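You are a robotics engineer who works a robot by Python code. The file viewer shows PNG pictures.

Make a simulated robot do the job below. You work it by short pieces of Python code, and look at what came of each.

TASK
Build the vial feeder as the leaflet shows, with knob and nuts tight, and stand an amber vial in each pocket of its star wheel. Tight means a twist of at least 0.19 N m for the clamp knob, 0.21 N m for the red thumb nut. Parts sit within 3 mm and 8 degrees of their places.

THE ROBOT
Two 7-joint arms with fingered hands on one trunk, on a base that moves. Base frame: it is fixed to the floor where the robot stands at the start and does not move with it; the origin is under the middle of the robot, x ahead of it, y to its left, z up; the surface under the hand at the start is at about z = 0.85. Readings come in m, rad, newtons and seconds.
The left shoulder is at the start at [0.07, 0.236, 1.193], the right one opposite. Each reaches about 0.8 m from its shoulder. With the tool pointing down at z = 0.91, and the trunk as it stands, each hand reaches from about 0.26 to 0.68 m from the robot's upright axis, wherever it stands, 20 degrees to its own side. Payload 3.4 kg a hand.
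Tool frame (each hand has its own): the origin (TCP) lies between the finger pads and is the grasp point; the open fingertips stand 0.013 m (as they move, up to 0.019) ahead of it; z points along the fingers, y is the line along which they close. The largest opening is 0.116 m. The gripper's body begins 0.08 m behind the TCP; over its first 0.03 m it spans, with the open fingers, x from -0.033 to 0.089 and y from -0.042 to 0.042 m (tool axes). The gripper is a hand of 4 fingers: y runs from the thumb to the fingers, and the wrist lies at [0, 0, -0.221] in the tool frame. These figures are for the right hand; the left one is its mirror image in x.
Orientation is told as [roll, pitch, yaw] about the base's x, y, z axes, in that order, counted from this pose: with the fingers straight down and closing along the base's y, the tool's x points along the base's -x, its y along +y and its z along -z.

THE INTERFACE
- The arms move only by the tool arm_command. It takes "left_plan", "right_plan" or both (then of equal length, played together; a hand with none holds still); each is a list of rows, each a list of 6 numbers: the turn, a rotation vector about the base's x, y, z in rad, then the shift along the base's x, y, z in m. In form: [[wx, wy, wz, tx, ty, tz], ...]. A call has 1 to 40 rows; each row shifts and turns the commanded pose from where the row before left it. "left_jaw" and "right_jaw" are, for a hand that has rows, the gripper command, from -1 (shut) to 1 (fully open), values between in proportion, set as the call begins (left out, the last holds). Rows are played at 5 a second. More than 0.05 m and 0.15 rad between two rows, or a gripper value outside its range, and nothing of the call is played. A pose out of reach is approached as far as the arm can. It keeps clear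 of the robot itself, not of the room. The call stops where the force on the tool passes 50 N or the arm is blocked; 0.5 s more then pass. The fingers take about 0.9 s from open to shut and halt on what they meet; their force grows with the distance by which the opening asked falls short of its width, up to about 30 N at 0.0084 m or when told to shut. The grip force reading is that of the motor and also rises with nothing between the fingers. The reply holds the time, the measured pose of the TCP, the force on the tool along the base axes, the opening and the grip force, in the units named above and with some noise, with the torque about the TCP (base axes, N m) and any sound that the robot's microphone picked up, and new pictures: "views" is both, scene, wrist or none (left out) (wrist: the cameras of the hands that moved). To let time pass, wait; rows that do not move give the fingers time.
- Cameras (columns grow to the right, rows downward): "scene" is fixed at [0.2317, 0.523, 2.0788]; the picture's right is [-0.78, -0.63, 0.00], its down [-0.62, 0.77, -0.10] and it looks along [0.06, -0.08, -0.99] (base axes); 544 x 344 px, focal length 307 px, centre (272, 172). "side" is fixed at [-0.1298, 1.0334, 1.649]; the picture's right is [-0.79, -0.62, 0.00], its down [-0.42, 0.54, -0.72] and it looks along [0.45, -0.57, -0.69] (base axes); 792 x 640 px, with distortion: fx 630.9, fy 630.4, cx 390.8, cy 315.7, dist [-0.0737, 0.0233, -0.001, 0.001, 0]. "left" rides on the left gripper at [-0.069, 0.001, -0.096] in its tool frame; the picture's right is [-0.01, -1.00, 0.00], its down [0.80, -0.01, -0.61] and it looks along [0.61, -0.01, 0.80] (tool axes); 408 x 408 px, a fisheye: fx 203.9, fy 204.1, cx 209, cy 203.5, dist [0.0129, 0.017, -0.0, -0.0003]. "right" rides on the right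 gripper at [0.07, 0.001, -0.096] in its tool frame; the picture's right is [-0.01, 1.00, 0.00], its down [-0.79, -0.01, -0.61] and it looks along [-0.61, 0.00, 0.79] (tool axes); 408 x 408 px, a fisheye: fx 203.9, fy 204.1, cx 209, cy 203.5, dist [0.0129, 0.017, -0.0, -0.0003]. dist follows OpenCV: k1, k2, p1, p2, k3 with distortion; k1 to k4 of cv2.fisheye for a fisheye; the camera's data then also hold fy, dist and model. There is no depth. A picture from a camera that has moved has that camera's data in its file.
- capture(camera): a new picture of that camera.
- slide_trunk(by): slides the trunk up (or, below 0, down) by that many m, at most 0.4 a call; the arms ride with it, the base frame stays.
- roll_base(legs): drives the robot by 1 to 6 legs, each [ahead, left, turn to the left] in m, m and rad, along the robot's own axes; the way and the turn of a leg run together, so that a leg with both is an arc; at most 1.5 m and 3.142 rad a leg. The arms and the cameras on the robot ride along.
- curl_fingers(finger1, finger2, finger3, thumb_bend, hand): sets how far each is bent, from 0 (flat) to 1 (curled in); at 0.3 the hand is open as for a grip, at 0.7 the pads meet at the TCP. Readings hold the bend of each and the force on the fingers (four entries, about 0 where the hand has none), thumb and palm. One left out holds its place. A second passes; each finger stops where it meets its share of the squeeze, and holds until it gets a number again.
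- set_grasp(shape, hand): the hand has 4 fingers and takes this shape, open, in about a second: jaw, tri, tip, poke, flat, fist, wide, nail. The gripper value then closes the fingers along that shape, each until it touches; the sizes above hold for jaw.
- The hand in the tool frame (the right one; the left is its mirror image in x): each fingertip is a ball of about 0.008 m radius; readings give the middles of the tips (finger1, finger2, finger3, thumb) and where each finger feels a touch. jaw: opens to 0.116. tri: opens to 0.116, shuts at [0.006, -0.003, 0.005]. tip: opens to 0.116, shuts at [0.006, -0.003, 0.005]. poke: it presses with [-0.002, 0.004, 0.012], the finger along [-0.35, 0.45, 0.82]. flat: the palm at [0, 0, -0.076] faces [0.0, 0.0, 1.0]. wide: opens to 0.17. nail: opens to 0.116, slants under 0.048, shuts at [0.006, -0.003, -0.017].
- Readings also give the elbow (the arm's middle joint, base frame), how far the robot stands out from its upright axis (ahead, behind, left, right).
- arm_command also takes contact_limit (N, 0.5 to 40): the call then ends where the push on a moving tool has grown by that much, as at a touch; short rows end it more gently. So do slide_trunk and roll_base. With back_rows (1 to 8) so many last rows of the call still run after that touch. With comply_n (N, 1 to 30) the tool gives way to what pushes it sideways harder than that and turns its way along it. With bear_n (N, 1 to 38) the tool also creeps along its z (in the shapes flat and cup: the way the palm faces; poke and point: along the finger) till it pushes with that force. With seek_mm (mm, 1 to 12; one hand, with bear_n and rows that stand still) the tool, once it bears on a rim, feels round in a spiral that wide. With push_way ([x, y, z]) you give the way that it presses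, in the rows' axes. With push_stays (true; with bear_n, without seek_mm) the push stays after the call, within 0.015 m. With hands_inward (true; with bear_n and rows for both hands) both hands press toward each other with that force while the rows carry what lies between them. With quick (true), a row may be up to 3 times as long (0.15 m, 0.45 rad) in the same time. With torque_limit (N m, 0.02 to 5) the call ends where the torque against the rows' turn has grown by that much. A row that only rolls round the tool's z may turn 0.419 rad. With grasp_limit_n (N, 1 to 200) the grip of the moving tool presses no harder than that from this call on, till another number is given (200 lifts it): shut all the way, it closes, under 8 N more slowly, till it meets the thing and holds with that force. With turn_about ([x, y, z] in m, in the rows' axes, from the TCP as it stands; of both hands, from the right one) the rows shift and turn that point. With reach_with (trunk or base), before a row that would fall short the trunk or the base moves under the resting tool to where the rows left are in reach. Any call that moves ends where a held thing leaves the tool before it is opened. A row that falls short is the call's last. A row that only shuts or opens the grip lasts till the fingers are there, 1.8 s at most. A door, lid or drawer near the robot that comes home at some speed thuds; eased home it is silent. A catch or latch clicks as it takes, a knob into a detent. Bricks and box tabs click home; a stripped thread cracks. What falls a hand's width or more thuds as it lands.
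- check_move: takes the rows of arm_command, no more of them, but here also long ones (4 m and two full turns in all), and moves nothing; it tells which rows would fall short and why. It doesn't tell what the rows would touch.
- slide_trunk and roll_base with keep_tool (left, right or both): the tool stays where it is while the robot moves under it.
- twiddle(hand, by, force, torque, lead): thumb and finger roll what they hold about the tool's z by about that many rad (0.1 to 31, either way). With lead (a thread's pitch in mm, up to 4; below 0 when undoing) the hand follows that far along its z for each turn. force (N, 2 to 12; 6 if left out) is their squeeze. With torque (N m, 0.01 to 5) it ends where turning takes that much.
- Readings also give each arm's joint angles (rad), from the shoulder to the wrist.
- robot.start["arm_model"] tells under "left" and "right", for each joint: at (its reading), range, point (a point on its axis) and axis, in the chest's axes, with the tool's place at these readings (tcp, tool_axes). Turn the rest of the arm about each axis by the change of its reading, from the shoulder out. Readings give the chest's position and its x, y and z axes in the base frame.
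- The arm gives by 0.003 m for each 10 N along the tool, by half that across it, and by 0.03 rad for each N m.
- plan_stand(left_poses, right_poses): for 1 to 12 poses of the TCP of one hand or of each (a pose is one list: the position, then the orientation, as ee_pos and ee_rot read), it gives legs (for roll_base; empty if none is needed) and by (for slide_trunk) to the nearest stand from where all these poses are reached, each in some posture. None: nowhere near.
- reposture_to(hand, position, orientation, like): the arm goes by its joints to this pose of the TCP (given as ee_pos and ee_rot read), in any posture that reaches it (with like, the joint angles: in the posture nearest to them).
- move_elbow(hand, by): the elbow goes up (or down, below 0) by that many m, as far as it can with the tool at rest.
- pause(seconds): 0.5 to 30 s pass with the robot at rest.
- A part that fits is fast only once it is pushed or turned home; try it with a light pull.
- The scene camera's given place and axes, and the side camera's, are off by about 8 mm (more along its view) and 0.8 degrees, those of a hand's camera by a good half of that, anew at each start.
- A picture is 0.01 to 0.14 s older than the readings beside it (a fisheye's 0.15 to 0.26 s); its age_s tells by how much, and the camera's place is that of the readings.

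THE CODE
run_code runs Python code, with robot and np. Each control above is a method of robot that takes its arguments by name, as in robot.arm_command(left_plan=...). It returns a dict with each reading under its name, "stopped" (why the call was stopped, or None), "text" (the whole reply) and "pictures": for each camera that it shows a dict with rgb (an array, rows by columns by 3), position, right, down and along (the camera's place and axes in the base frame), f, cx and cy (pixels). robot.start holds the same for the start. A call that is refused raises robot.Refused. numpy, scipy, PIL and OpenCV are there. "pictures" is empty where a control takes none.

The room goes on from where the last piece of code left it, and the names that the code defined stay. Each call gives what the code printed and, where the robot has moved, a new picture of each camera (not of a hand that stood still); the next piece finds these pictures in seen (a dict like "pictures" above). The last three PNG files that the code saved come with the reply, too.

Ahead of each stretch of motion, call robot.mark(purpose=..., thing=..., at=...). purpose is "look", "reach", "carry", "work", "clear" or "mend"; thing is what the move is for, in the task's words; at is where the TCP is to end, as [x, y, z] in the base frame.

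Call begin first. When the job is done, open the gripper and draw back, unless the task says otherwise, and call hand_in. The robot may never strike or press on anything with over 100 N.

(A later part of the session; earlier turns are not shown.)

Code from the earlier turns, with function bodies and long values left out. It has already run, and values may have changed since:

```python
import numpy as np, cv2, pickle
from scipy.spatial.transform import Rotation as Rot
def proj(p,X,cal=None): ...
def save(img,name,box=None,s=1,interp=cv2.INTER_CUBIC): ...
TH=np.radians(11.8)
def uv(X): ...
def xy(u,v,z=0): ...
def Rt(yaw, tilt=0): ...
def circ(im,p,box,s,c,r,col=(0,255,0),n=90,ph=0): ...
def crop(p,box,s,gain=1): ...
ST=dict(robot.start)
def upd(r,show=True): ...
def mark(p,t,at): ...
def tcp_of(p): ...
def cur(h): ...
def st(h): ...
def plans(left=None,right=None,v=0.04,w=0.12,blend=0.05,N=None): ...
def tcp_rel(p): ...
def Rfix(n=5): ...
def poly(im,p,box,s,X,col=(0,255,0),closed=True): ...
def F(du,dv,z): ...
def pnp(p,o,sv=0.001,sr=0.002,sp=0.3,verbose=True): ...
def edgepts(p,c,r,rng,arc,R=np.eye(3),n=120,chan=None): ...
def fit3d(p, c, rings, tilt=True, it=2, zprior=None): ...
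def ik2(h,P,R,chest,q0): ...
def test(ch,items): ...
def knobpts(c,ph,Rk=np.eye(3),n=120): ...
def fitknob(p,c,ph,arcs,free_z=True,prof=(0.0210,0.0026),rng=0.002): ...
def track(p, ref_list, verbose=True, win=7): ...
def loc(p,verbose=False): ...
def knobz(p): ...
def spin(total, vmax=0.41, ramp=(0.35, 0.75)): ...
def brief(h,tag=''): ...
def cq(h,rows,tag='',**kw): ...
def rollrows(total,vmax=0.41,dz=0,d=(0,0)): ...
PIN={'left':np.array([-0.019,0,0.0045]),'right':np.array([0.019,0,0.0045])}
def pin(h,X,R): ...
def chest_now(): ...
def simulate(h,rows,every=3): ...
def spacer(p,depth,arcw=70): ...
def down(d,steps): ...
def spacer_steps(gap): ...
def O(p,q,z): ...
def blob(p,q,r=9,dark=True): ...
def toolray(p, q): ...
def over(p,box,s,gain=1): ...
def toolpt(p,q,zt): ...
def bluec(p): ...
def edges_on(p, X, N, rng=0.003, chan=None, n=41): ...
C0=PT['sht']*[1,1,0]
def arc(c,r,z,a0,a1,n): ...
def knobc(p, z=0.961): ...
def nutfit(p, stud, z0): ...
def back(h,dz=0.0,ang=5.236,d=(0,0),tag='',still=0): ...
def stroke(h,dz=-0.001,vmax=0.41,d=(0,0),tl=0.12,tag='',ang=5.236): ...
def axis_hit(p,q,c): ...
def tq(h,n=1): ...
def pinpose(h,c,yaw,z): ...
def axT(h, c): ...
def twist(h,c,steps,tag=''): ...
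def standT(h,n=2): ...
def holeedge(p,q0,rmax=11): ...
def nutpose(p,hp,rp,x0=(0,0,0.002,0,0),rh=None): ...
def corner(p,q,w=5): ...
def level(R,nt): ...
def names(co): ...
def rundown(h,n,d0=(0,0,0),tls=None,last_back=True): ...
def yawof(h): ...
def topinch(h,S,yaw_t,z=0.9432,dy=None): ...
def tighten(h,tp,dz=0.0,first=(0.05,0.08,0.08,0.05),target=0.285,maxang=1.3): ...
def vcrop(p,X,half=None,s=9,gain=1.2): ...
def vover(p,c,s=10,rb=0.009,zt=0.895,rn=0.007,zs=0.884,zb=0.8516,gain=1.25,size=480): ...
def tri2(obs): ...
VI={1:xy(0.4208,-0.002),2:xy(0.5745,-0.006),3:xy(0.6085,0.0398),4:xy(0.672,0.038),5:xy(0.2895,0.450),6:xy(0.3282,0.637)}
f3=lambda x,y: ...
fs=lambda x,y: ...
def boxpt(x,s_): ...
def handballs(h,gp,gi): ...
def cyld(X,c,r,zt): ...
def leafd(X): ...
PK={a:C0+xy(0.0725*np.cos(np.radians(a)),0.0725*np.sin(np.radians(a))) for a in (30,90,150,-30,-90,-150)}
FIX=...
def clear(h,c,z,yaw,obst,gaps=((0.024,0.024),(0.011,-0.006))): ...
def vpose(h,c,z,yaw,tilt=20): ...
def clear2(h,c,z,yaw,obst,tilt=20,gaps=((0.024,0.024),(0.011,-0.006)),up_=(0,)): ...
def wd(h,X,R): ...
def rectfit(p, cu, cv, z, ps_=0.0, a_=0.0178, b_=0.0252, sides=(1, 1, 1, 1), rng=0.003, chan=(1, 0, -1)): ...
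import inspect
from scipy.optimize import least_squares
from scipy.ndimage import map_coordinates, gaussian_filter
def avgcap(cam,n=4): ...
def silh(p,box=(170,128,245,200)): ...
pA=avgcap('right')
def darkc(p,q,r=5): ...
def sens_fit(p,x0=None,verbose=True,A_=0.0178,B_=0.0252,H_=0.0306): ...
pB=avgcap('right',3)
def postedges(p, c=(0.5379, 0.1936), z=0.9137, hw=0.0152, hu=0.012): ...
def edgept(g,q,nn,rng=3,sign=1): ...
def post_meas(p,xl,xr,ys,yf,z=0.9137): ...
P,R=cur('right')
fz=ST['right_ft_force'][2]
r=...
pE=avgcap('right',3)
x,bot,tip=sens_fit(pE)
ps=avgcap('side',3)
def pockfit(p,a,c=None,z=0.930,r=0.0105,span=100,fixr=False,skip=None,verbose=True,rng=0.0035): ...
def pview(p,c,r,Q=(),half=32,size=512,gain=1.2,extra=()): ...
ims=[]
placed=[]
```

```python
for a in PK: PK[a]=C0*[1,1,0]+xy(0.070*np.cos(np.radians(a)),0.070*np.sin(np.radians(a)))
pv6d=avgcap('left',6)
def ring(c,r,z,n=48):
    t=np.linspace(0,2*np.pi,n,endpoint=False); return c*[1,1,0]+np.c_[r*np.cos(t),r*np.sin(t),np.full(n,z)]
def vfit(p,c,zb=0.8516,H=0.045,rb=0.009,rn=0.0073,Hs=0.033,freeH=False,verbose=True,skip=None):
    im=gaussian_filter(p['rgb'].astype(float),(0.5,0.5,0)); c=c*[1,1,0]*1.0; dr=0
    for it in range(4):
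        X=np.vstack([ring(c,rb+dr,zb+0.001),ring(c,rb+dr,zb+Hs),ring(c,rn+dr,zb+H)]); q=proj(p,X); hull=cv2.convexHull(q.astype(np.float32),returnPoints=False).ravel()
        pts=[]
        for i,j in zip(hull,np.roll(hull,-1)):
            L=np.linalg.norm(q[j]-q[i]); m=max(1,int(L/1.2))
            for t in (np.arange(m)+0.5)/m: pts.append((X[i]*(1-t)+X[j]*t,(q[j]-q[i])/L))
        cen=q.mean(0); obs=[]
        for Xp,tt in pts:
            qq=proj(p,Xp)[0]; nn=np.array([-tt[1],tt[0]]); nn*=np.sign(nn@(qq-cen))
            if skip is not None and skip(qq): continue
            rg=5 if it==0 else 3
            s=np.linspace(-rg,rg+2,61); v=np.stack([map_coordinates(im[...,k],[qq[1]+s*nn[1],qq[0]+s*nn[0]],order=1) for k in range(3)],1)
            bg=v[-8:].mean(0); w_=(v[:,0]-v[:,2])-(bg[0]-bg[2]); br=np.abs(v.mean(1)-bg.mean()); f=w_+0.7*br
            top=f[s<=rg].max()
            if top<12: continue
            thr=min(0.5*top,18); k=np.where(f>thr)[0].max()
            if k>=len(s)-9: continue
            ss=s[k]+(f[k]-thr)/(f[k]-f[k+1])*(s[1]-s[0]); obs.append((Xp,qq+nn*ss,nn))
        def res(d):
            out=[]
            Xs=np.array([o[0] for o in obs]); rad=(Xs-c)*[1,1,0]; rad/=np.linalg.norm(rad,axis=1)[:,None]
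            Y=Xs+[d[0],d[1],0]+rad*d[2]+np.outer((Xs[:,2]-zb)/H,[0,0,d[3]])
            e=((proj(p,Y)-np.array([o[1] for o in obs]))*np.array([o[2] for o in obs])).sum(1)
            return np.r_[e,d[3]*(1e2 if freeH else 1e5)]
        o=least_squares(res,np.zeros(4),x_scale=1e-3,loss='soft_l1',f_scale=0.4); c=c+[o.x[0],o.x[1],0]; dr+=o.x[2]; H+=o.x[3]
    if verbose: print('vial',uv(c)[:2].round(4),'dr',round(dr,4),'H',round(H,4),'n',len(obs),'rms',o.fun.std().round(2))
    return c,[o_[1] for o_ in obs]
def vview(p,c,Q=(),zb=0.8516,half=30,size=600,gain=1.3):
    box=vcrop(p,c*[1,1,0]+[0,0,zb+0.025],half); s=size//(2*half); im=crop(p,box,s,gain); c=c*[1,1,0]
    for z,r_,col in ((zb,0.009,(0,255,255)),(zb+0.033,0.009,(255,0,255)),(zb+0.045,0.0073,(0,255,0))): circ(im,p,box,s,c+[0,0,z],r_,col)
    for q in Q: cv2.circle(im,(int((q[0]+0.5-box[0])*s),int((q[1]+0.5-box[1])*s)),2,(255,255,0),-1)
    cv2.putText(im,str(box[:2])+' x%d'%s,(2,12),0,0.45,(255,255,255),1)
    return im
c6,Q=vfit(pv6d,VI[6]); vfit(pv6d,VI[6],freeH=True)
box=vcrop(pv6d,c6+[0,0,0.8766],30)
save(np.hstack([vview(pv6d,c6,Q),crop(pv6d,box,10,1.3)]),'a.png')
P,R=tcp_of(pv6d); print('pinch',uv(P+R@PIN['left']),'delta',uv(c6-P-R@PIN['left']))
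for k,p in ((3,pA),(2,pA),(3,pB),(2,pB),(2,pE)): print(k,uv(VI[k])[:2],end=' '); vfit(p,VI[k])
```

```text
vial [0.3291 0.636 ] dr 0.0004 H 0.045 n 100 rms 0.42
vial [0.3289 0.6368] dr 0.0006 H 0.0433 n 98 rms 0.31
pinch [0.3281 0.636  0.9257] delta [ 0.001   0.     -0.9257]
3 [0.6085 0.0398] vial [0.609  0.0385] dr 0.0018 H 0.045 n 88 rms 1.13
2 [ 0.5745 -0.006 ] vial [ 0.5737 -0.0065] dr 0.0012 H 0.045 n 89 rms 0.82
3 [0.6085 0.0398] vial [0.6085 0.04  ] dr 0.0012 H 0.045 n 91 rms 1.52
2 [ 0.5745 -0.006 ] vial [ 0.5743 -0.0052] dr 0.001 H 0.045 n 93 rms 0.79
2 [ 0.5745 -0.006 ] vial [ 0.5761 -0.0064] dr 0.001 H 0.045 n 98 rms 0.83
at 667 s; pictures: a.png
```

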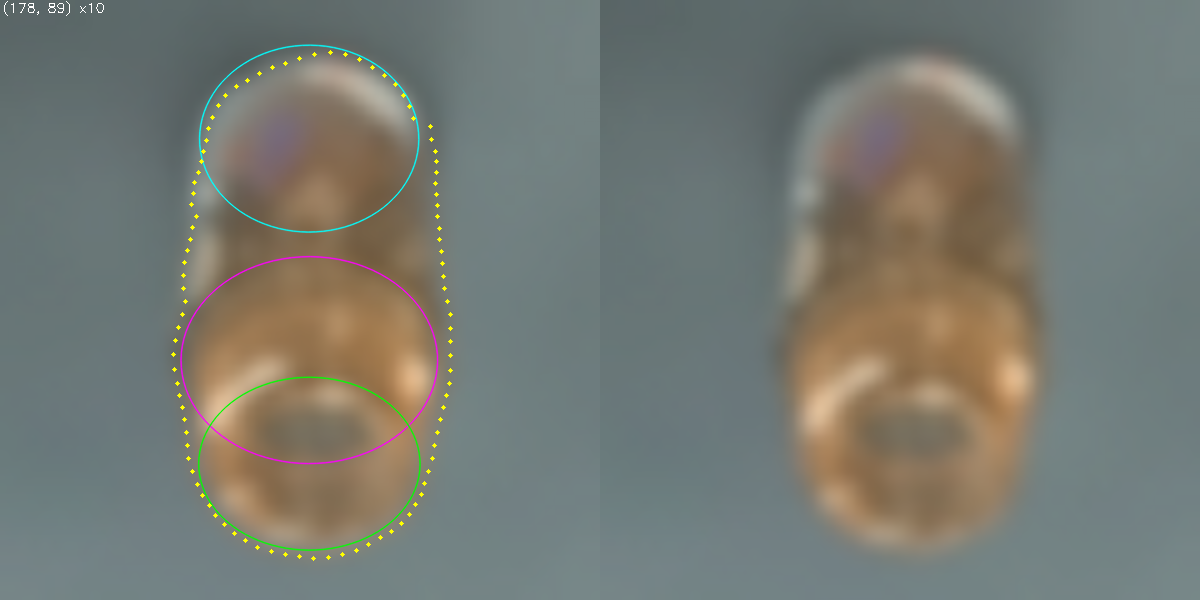

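```python
Pl,Rl=cur('left'); pin=Pl+Rl@PIN['left']; c6=xy(0.329,0.6363)
tgt=Pl+(c6-pin)*[1,1,0]+[0,0,0.892-pin[2]]
WL=[(Pl+(c6-pin)*[1,1,0]+[0,0,-0.012],Rl,0.004),(tgt,Rl)]
Pr,Rr=cur('right')
WR=[(Pr+[0,0,0.05],Rr,0.015),(xy(0.47,0.07,1.0),Rt(-75,-10)),vpose('right',VI[1],0.965,-128),vpose('right',VI[1],0.927,-135)]
pl=plans(left=WL,right=WR)
pl={k:[[0.]*6]*2+[list(map(float,x)) for x in v]+[[0.]*6]*2 for k,v in pl.items()}
print(len(pl['left_plan']),robot.check_move(**pl)['text'])
def pathclear(h,rows,obst,gp=0.03,gi=0.03,held=False):
    P,R=cur(h); B,rs=handballs(h,gp,gi); out=[]
    for rw in rows:
        P=P+rw[3:]; R=Rot.from_rotvec(rw[:3]).as_matrix()@R; W_=P+B@R.T; r2=rs
        if held:
            pn=P+R@PIN[h]; W_=np.vstack([W_,pn+[0,0,-0.032],pn+[0,0,-0.015]]); r2=np.r_[rs,0.011,0.009]
        out.append(min([(cyld(W_,*o)-r2).min() for o in obst]+[(leafd(W_)-r2).min()]))
    return (np.array(out)*1e3).round().astype(int)
print(pathclear('right',pl['right_plan'],FIX+[(VI[k],0.009,0.897) for k in VI]))
simulate('right',np.array(pl['right_plan']),4)
```

```text
29 every row is in reach
left fingertips at the last pose, as now bent (base frame): [[0.214, 0.7, 0.892], [0.198, 0.732, 0.905], [0.154, 0.71, 0.906], [0.169, 0.677, 0.893]]
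right fingertips at the last pose, as now bent (base frame): [[0.427, 0.075, 0.929], [0.397, 0.054, 0.945], [0.389, 0.059, 0.945], [0.397, 0.094, 0.929]]
[-4 -4 -4 22 32 33 33 34 37 39 42 40 39 39 39 41 45 51 59 68 79 77 70 62 49 32 26 26 26]
0 tcp [0.558 0.196 0.94 ] wr [0.557 0.196 1.161] elb [ 0.36 -0.03  1.14] q [ 1.37  0.15 -1.34  1.14  1.3  -1.66 -0.65] 0.0
4 tcp [0.551 0.186 0.991] wr [0.548 0.188 1.212] elb [ 0.36 -0.04  1.16] q [ 1.44  0.2  -1.3   1.22  1.35 -1.76 -0.53] 0.0
8 tcp [0.522 0.145 0.994] wr [0.512 0.158 1.215] elb [ 0.35 -0.09  1.16] q [ 1.42  0.38 -1.31  1.51  1.35 -1.8   0.01] 0.0
12 tcp [0.493 0.103 0.997] wr [0.481 0.13  1.217] elb [ 0.33 -0.13  1.16] q [ 1.42  0.53 -1.31  1.71  1.36 -1.86  0.5 ] 0.0
16 tcp [0.465 0.063 0.995] wr [0.459 0.104 1.213] elb [ 0.32 -0.16  1.16] q [ 1.41  0.65 -1.32  1.85  1.39 -1.92  0.97] 0.0
20 tcp [0.439 0.026 0.987] wr [0.459 0.083 1.2  ] elb [ 0.3  -0.18  1.16] q [ 1.41  0.73 -1.35  1.88  1.46 -1.99  1.38] 0.0
24 tcp [ 0.413 -0.01   0.963] wr [0.462 0.048 1.171] elb [ 0.29 -0.2   1.16] q [ 1.39  0.84 -1.43  1.9   1.53 -1.97  1.76] 0.0
28 tcp [ 0.409 -0.014  0.938] wr [0.463 0.04  1.146] elb [ 0.28 -0.2   1.15] q [ 1.35  0.86 -1.45  1.9   1.5  -1.92  1.82] 0.0
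at 667 s; pictures: scene, side
```

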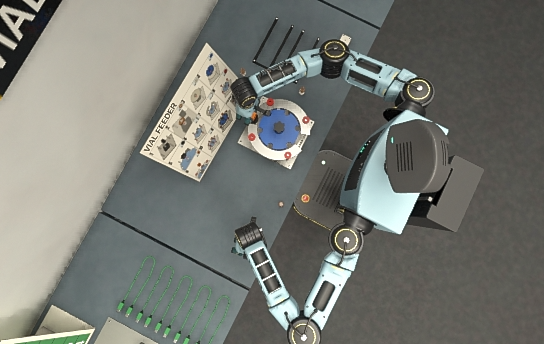

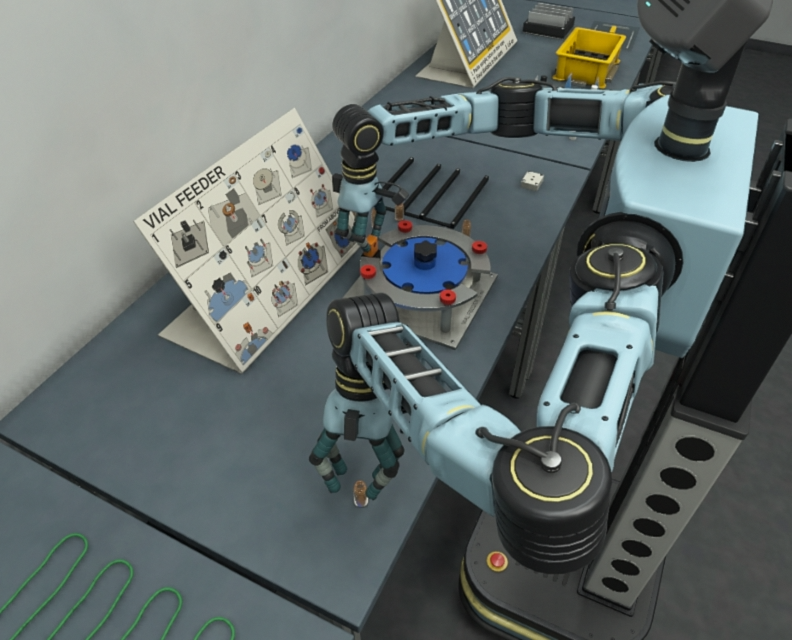

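```python
mark('reach','amber vial',WR[-1][0])
r=robot.arm_command(**pl,left_jaw=-0.55,right_jaw=-0.5); upd(r); print(r.get('heard'))
st('left'); st('right')
pL=avgcap('left',3); pR=avgcap('right',3)
def pinof(p): P,R=tcp_of(p); return P+R@PIN[p['cam']]
c6,Q=vfit(pL,c6); print('L pinch',uv(pinof(pL)),'delta',uv(c6-pinof(pL))[:2])
c1,Q1=vfit(pR,VI[1]); vfit(pR,VI[1],freeH=True); print('R pinch',uv(pinof(pR)),'delta',uv(c1-pinof(pR))[:2])
save(np.hstack([vview(pL,c6,Q,half=50),vview(pR,c1,Q1)]),'a.png')
```

```text
t 673.8 stopped: None
None
left uvz [0.3232 0.6517 0.903 ] rpy [ -0.4  19.9 -75.1] (ee-cam [ 0.002  -0.0007  0.    ] ) F [-1.0, -1.0, 0.2] T [0.03, 0.04, -0.01] gap 0.0253 grip 0.1 ff [0.1, 0.0, 0.0, 0.1, 0.0, 0.0] 
   q [1.318, 1.669, -1.604, 2.288, -1.95, 1.621, -2.217] elb [0.09 0.73 1.19]
right uvz [ 0.4079 -0.0127  0.9396] rpy [   0.2  -19.9 -134.8] (ee-cam [ 0.0009 -0.002  -0.0008] ) F [0.8, 0.8, -0.1] T [-0.03, -0.03, -0.01] gap 0.0281 grip 0.1 ff [0.0, 0.0, 0.0, 0.1, 0.0, 0.0] 
   q [1.595, 0.869, -1.721, 1.918, 1.623, -1.777, 1.831] elb [ 0.28 -0.21  1.19]
vial [0.3278 0.6352] dr 0.0003 H 0.045 n 124 rms 0.45
L pinch [0.3274 0.6359 0.8923] delta [ 0.0004 -0.0007]
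vial [0.4195 0.0004] dr 0.0004 H 0.045 n 100 rms 0.41
vial [ 0.419  -0.0001] dr 0.0006 H 0.0435 n 98 rms 0.29
R pinch [ 0.4194 -0.0011  0.9289] delta [0.0001 0.0015]
at 674 s; pictures: scene, right, left, side, a.png
```

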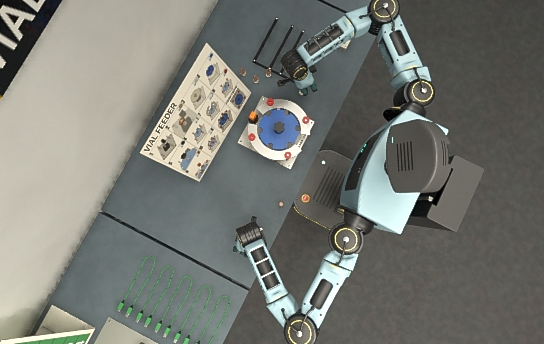

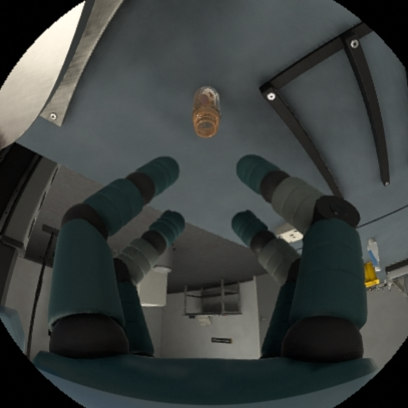

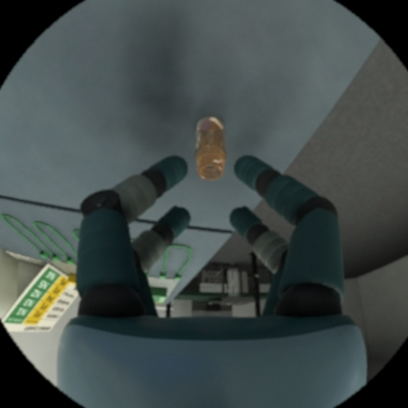

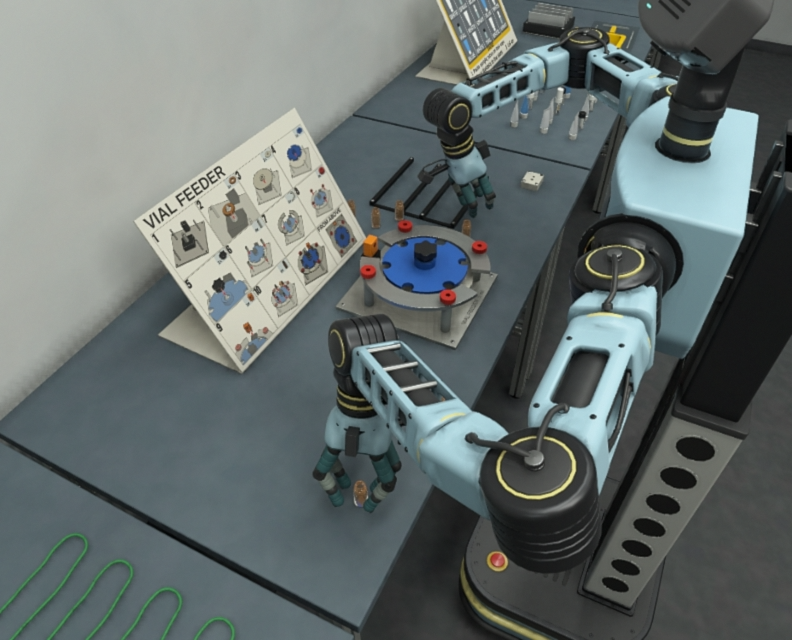

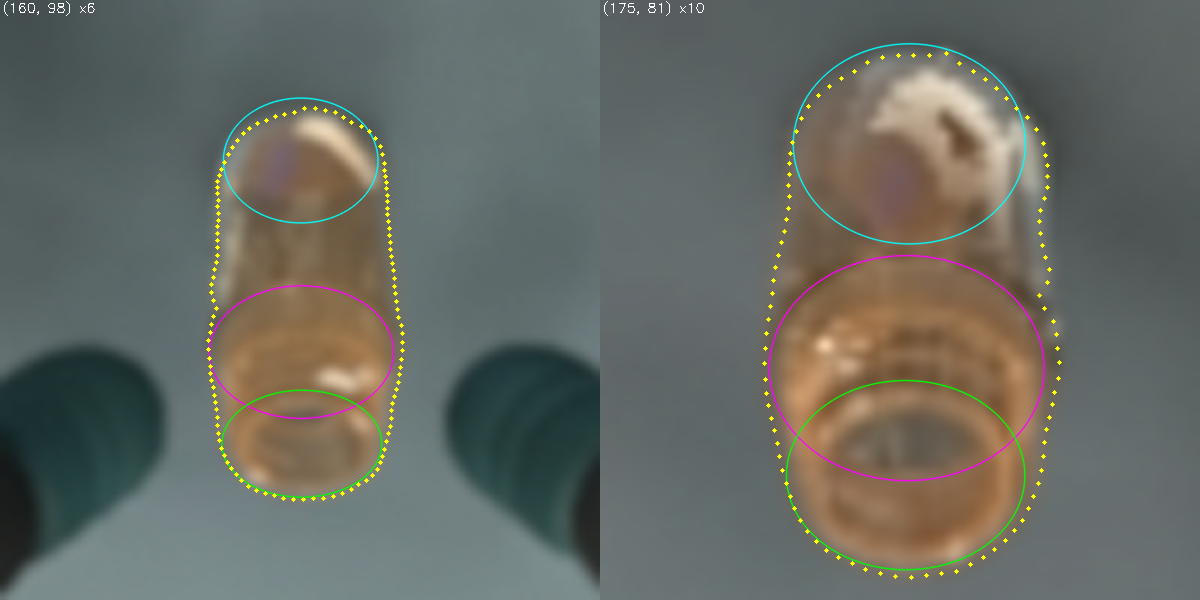

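```python
def desc(d,dz,n=6,still=2):
    prof=np.sin(np.pi*(np.arange(n)+0.7)/(n+0.6)); prof/=prof.sum(); lat=np.zeros(n); lat[:2]=0.5
    return [[0,0,0,float(d[0]*l),float(d[1]*l),float(-dz*s)] for l,s in zip(lat,prof)]+[[0.]*6]*still
rr=desc(xy(-0.0002,0.0012),pinof(pR)[2]-0.892)
mark('reach','amber vial',tcp_of(pR)[0]+np.sum(rr,0)[3:])
r=robot.arm_command(left_plan=[[0.]*6]*len(rr),right_plan=rr,left_jaw=-0.88,grasp_limit_n=6); upd(r)
st('left'); st('right'); print(ST.get('left_touch'),ST['left_fingertips'])
pL=avgcap('left',3); pR=avgcap('right',3)
c1,Q1=vfit(pR,c1); vfit(pR,c1,freeH=True); print('R pinch',uv(pinof(pR)),'delta',uv(c1-pinof(pR))[:2])
save(np.hstack([vview(pL,c6,half=50),vview(pR,c1,Q1,half=50)]),'a.png')
```

```text
t 675.9 stopped: None
left uvz [0.3233 0.6517 0.9031] rpy [ -0.4  19.9 -75.1] (ee-cam [ 0.002  -0.0007  0.    ] ) F [-0.6, 0.0, 1.4] T [0.0, 0.0, -0.01] gap 0.011 grip 6.1 ff [4.9, 0.0, 0.1, 0.0, 4.9, 0.0] 
   q [1.319, 1.669, -1.604, 2.288, -1.95, 1.621, -2.217] elb [0.09 0.73 1.19]
right uvz [ 0.408  -0.0111  0.9023] rpy [   0.3  -19.9 -134.8] (ee-cam [-0.0007 -0.0014 -0.0002] ) F [0.1, -0.4, -0.7] T [0.01, 0.02, 0.02] gap 0.0281 grip 0.1 ff [0.1, 0.0, 0.0, 0.0, 0.1, 0.0] 
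   q [1.525, 0.85, -1.754, 1.892, 1.555, -1.71, 1.829] elb [ 0.28 -0.2   1.17]
[[-0.0194, 0.0064, 0.0047], None, None, [-0.0182, -0.0069, 0.0037]] [[-0.0197, 0.0123, 0.0033], [0.0184, 0.0072, 0.0022], [0.0199, -0.0071, 0.0024], [-0.019, -0.0111, 0.0042]]
vial [0.4204 0.0006] dr 0.0003 H 0.045 n 132 rms 0.36
vial [0.42   0.0002] dr 0.0004 H 0.0442 n 130 rms 0.3
R pinch [0.4195 0.0005 0.8916] delta [0.0009 0.0002]
at 676 s; pictures: scene, right, left, side, a.png
```

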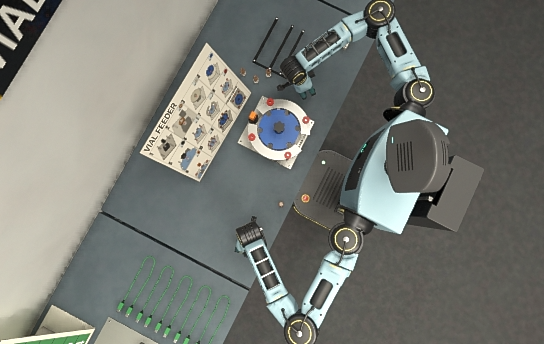

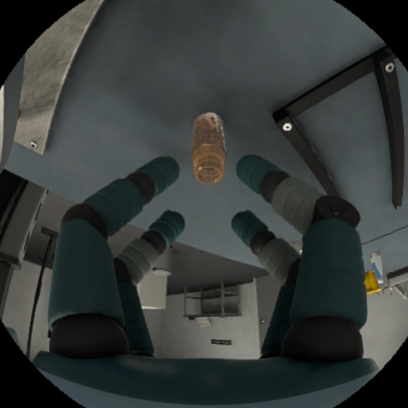

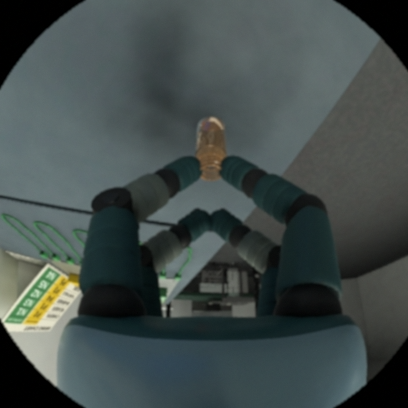

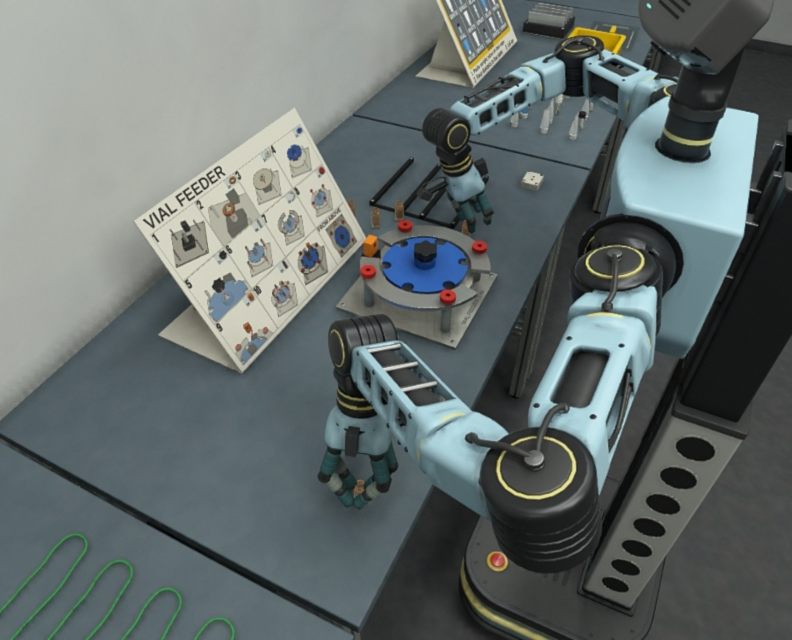

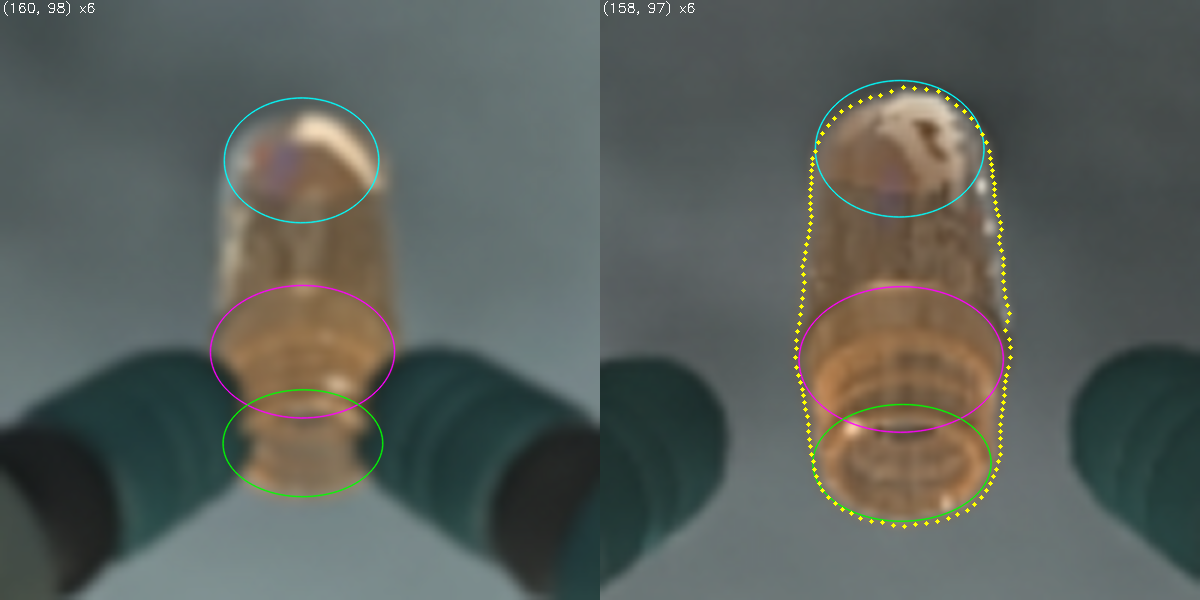

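```python
Pl,Rl=cur('left')
WL=[(Pl+[0,0,0.03],Rl,0.015),vpose('left',xy(0.38,0.45),1.01,-75),vpose('left',PK[90]+xy(0,0.03),1.008,-75),vpose('left',PK[90],0.9855,-75)]
pl=plans(left=WL,v=0.035); L=[list(map(float,x)) for x in pl['left_plan']]+[[0.]*6]*2
d=xy(0.0007,0.0)
Rr_=[[0,0,0,float(d[0]),float(d[1]),0.0003]]+[[0.]*6]*(len(L)-1)
print(len(L),robot.check_move(left_plan=L,right_plan=Rr_)['text'])
print(pathclear('left',L,FIX+[(VI[5],0.009,0.897)],0.011,-0.004,held=True))
mark('carry','amber vial',WL[-1][0])
r=robot.arm_command(left_plan=L,right_plan=Rr_,right_jaw=-0.88,grasp_limit_n=6); upd(r)
st('left'); st('right'); print(ST.get('left_touch'),ST.get('right_touch'))
pL0=pL; pL=avgcap('left',4); pR=avgcap('right',3)
save(np.hstack([crop(pL0,(170,80,250,190),7,1.3),crop(pL,(170,80,250,190),7,1.3)]),'a.png')
```

```text
17 every row is in reach
left fingertips at the last pose, as now bent (base frame): [[0.375, 0.354, 0.986], [0.355, 0.383, 1.001], [0.343, 0.377, 1.001], [0.354, 0.343, 0.986]]
right fingertips at the last pose, as now bent (base frame): [[0.431, 0.073, 0.89], [0.411, 0.044, 0.904], [0.374, 0.068, 0.903], [0.393, 0.097, 0.891]]
[118 130 130 116 100  90  91  99 112 107  84  68  58  43  36  36  36]
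t 680.3 stopped: None
left uvz [0.424  0.2836 0.9945] rpy [  0.1  20.1 -75. ] (ee-cam [ 0.0005 -0.0005 -0.0001] ) F [0.8, -0.3, -0.1] T [0.01, 0.01, -0.02] gap 0.0109 grip 6.2 ff [4.8, 0.1, 0.0, 0.1, 4.8, 0.1] 
   q [1.827, 0.25, -1.815, 1.669, -1.319, 1.721, -1.51] elb [0.35 0.5  1.26]
right uvz [ 0.409  -0.0112  0.903 ] rpy [   0.1  -19.8 -134.7] (ee-cam [-0.     -0.0006 -0.001 ] ) F [-0.3, -0.5, -0.2] T [-0.04, -0.01, 0.0] gap 0.0092 grip 5.5 ff [5.0, 0.0, 0.0, 0.0, 4.9, 0.0] 
   q [1.504, 0.843, -1.751, 1.885, 1.539, -1.702, 1.833] elb [ 0.29 -0.2   1.17]
[[-0.0191, 0.0057, 0.0046], None, None, [-0.0195, -0.0063, 0.0045]] [[0.017, 0.0073, 0.0044], None, None, [0.0167, -0.0057, 0.0055]]
at 680 s; pictures: scene, right, left, side, a.png
```

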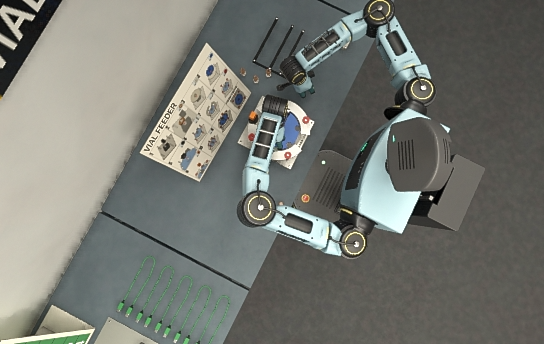

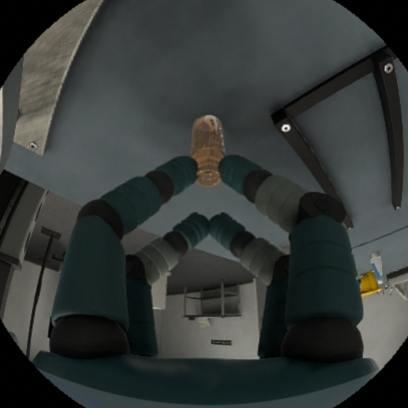

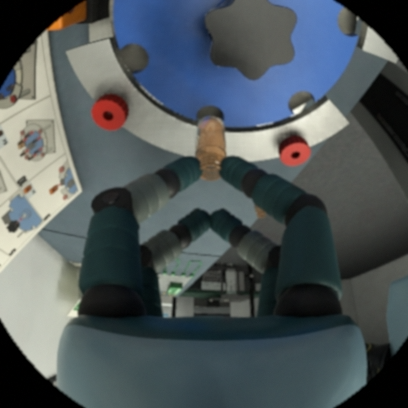

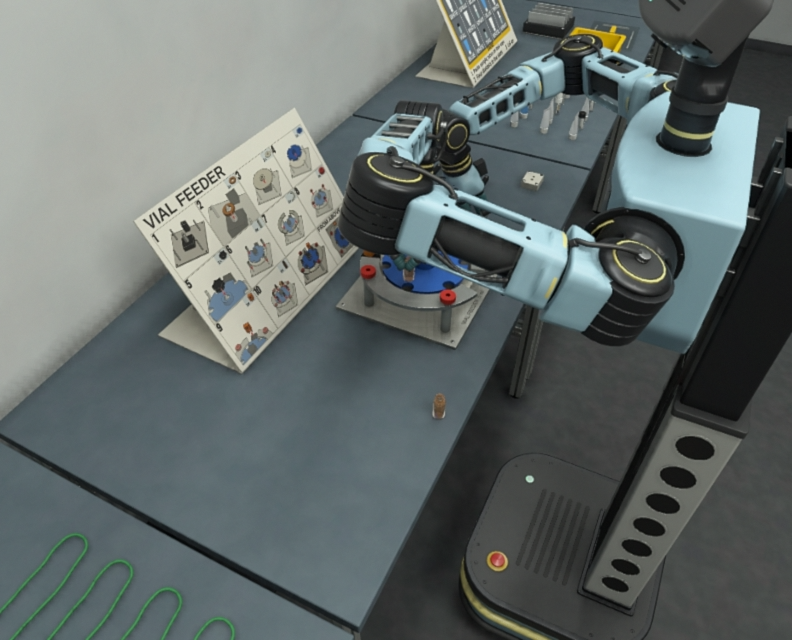

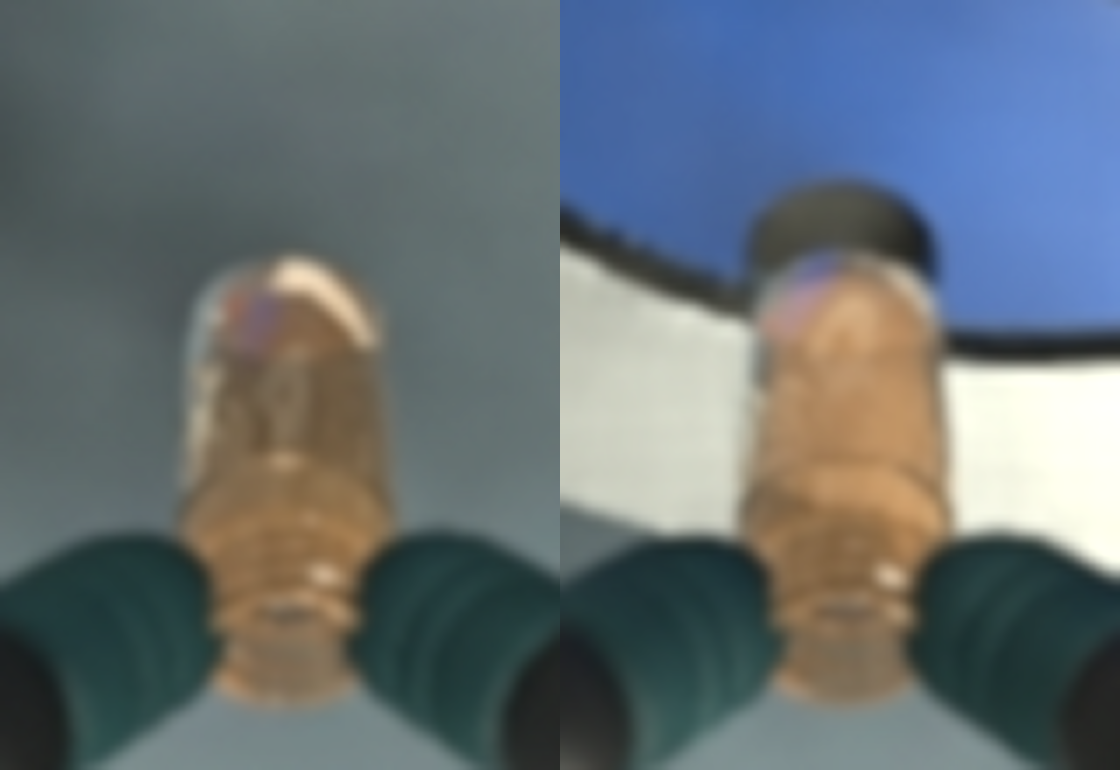

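```python
HV={}
def hold_ref(p,c):
    P,R=tcp_of(p); HV[p['cam']]=R.T@(c*[1,1,0]+[0,0,0.8516]-P); print('foot in tool',HV[p['cam']].round(4))
def foot(p): P,R=tcp_of(p); return P+R@HV[p['cam']]
hold_ref(pL0,xy(0.3277,0.6355)); hold_ref(pR,xy(0.4202,0.0004)+(tcp_of(pR)[0]-tcp_of(pR)[0]))
f=foot(pL); print('foot',uv(f))
def invial(p):
    f=foot(p); X=np.vstack([ring(f,0.0105,f[2]),ring(f,0.0105,f[2]+0.045)]); hull=cv2.convexHull(proj(p,X).astype(np.float32))
    return lambda q:cv2.pointPolygonTest(hull,(float(q[0]),float(q[1])),False)>=0
cs={}
for a in (90,30,150):
    cs[a],r_,Q=pockfit(pL,a,r=0.0106,fixr=True,skip=invial(pL))
    if a==90: Q90=Q
print('from neighbours',uv(cs[30]+cs[150]-C0*[1,1,0]*0).round(4)/2, 'pred 90', uv((cs[30]+cs[150])/2+xy(0,0.035)).round(4))
print('delta',uv(cs[90]-f))
save(pview(pL,cs[90],0.0106,Q90,extra=[(f,0.009,(0,255,255)),(f+[0,0,0.033],0.009,(255,255,0))],size=768),'a.png')
```

```text
foot in tool [-0.0333  0.0003  0.0427]
foot in tool [ 0.0327 -0.0003  0.0429]
foot [0.4287 0.2677 0.9429]
pocket 90 [0.429  0.2694 0.93  ] r 0.0106 n 28 rms 0.00019 rel C0 r 0.0716
pocket 30 [0.4893 0.2339 0.93  ] r 0.0106 n 31 rms 0.00014 rel C0 r 0.0717
pocket 150 [0.368  0.2347 0.93  ] r 0.0106 n 31 rms 0.00015 rel C0 r 0.0697
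from neighbours [0.4286 0.2343 0.93  ] pred 90 [0.4287 0.2693 0.93  ]
delta [ 0.0003  0.0017 -0.0129]
at 680 s; pictures: a.png
```

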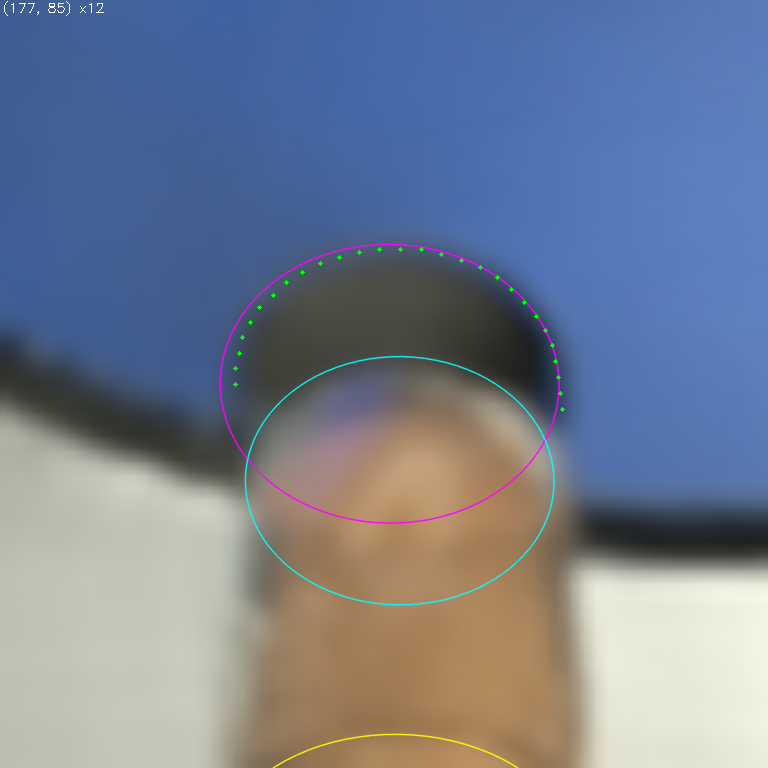

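```python
def insrows(d,h_above,extra=0.0012):
    s=[]; top=h_above-0.0025
    n=max(2,int(np.ceil(top/0.005))); s+=[top/n]*n
    s+=[0.0015,0.0015,0.002,0.004,0.005,0.005,0.004,0.0025,0.001,0.001]+[extra/2]*2
    rows=[[0,0,0,0,0,-float(x)] for x in s]
    for i in (0,1): rows[i][3]=float(d[0]/2); rows[i][4]=float(d[1]/2)
    return rows+[[0.]*6]*2
rows=insrows(xy(0.0002,0.0016),f[2]-0.930); print(np.sum(rows,0))
mark('carry','amber vial',tcp_of(pL)[0]+np.sum(rows,0)[3:])
r=cq('left',rows,'insert',contact_limit=3); print(r.get('left_mean force'))
st('left'); print(ST.get('left_touch'))
pL1=pL; pL=avgcap('left',4); f=foot(pL); print('foot',uv(f))
for a in (30,150): cs[a],r_,Q=pockfit(pL,a,r=0.0106,fixr=True,skip=invial(pL))
print('pred 90', uv((cs[30]+cs[150])/2+xy(0,0.035)).round(4))
save(np.hstack([crop(pL1,(170,90,250,190),7,1.3),crop(pL,(170,90,250,190),7,1.3)]),'a.png')
```

```text
[ 0.      0.      0.     -0.0001  0.0016 -0.0391]
insert t 683.9 stop  z 0.9559 q7 -1.501 F [-0.6, -0.7, 0.6] T [-0.02, 0.0, -0.01] gap 0.0095 grip 6.1 ff [4.9, 0.1, 0.1, 0.1, 4.9, 0.0] 
[0.29, -0.2, -0.18]
left uvz [0.4248 0.283  0.9571] rpy [  0.1  20.1 -75.1] (ee-cam [ 0.0004  0.0003 -0.0012] ) F [-0.6, -0.7, 0.6] T [-0.02, 0.0, -0.01] gap 0.0095 grip 6.1 ff [4.9, 0.1, 0.1, 0.1, 4.9, 0.0] 
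   q [1.765, 0.243, -1.862, 1.667, -1.381, 1.662, -1.501] elb [0.36 0.5  1.24]
[[-0.019, 0.0054, 0.0041], None, None, [-0.0187, -0.0064, 0.0042]]
foot [0.4295 0.267  0.9055]
pocket 30 [0.4897 0.2302 0.93  ] r 0.0106 n 31 rms 0.00014 rel C0 r 0.0703
pocket 150 [0.3693 0.2314 0.93  ] r 0.0106 n 31 rms 0.00014 rel C0 r 0.067
pred 90 [0.4295 0.2658 0.93  ]
at 684 s; pictures: scene, left, side, a.png
```

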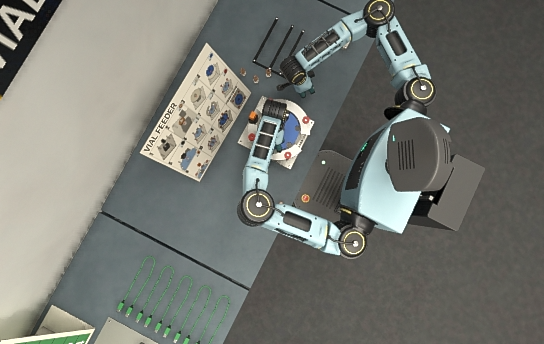

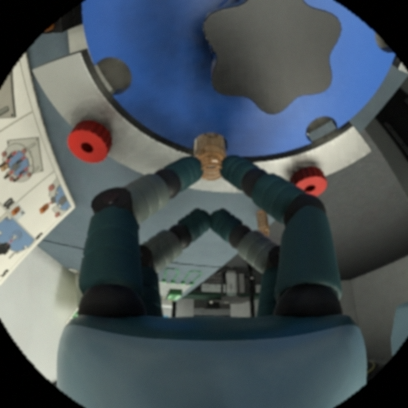

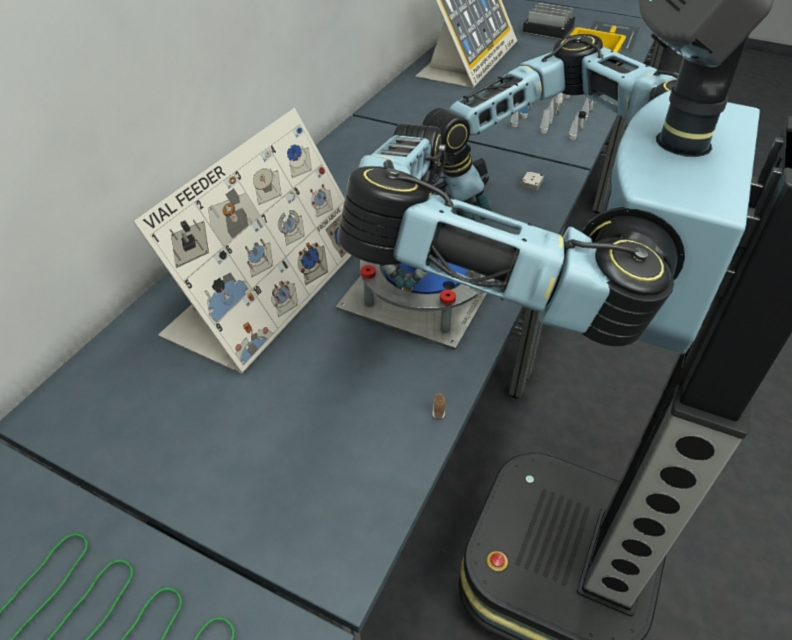

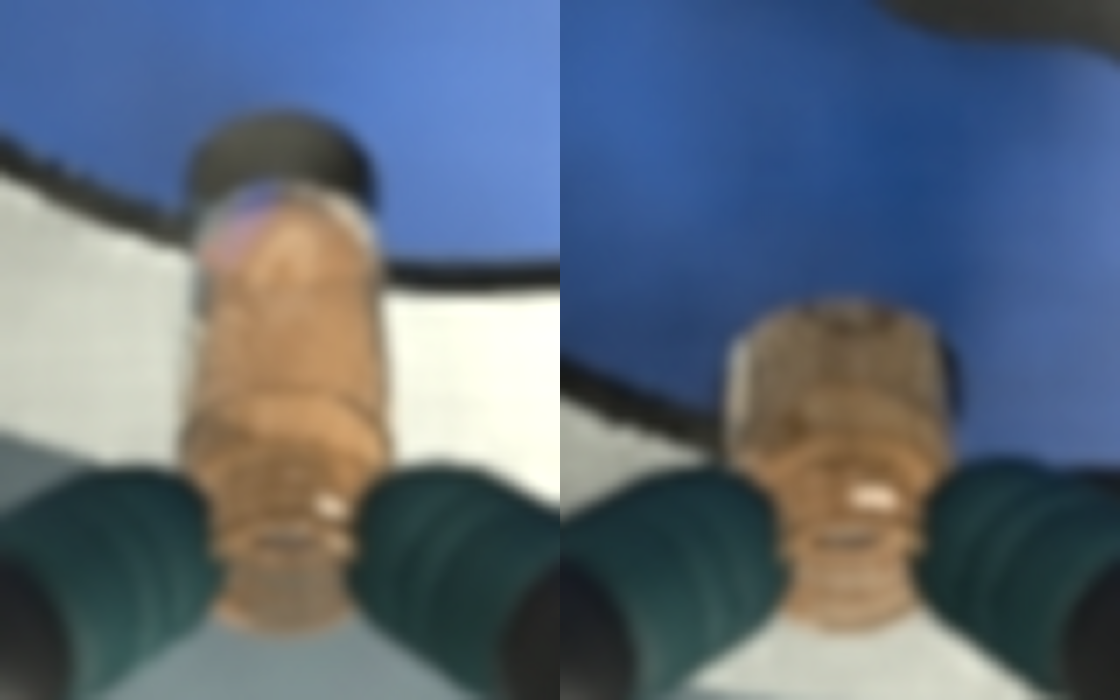

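```python
d=xy(-0.0005,-0.0006)
r=cq('left',down(d,[0.0008]*4)+[[0]*6]*3,'touch',contact_limit=2); print(r.get('left_mean force'))
st('left'); print(ST.get('left_touch'))
pL1=pL; pL=avgcap('left',4); f=foot(pL); print('foot',uv(f))
for a in (30,150): cs[a],r_,Q=pockfit(pL,a,r=0.0106,fixr=True,skip=invial(pL))
print('pred 90', uv((cs[30]+cs[150])/2+xy(0,0.035)).round(4),np.linalg.norm(cs[30]-cs[150]))
save(np.hstack([crop(pL1,(170,90,250,190),7,1.3),crop(pL,(170,90,250,190),7,1.3)]),'a.png')
```

```text
touch t 685.3 stop stopped in row 4 (left hand): the force on the tool changed by as much z 0.9553 q7 -1.501 F [-0.5, 0.5, 0.6] T [0.0, -0.02, 0.02] gap 0.0109 grip 5.4 ff [5.1, 0.1, 0.0, 0.0, 5.0, 0.0] 
   {'stopped in row 4 (left hand)': "the force on the tool changed by as much as was asked; the commanded pose now lies on the row's line, as far along as the tool got"}
None
left uvz [0.4233 0.2826 0.956 ] rpy [ -0.   20.1 -75. ] (ee-cam [ 0.0011 -0.0002 -0.0007] ) F [-0.5, 0.5, 0.6] T [0.0, -0.02, 0.02] gap 0.0109 grip 5.4 ff [5.1, 0.1, 0.0, 0.0, 5.0, 0.0] 
   q [1.763, 0.239, -1.862, 1.663, -1.382, 1.66, -1.501] elb [0.36 0.5  1.24]
[[-0.0184, 0.0061, 0.0036], None, None, [-0.0192, -0.0057, 0.0039]]
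foot [0.4279 0.2666 0.9045]
pocket 30 [0.488 0.231 0.93 ] r 0.0106 n 31 rms 0.00016 rel C0 r 0.0692
pocket 150 [0.368  0.2311 0.93  ] r 0.0106 n 31 rms 0.00015 rel C0 r 0.0679
pred 90 [0.428 0.266 0.93 ] 0.11999847976960404
at 685 s; pictures: scene, side, a.png
```

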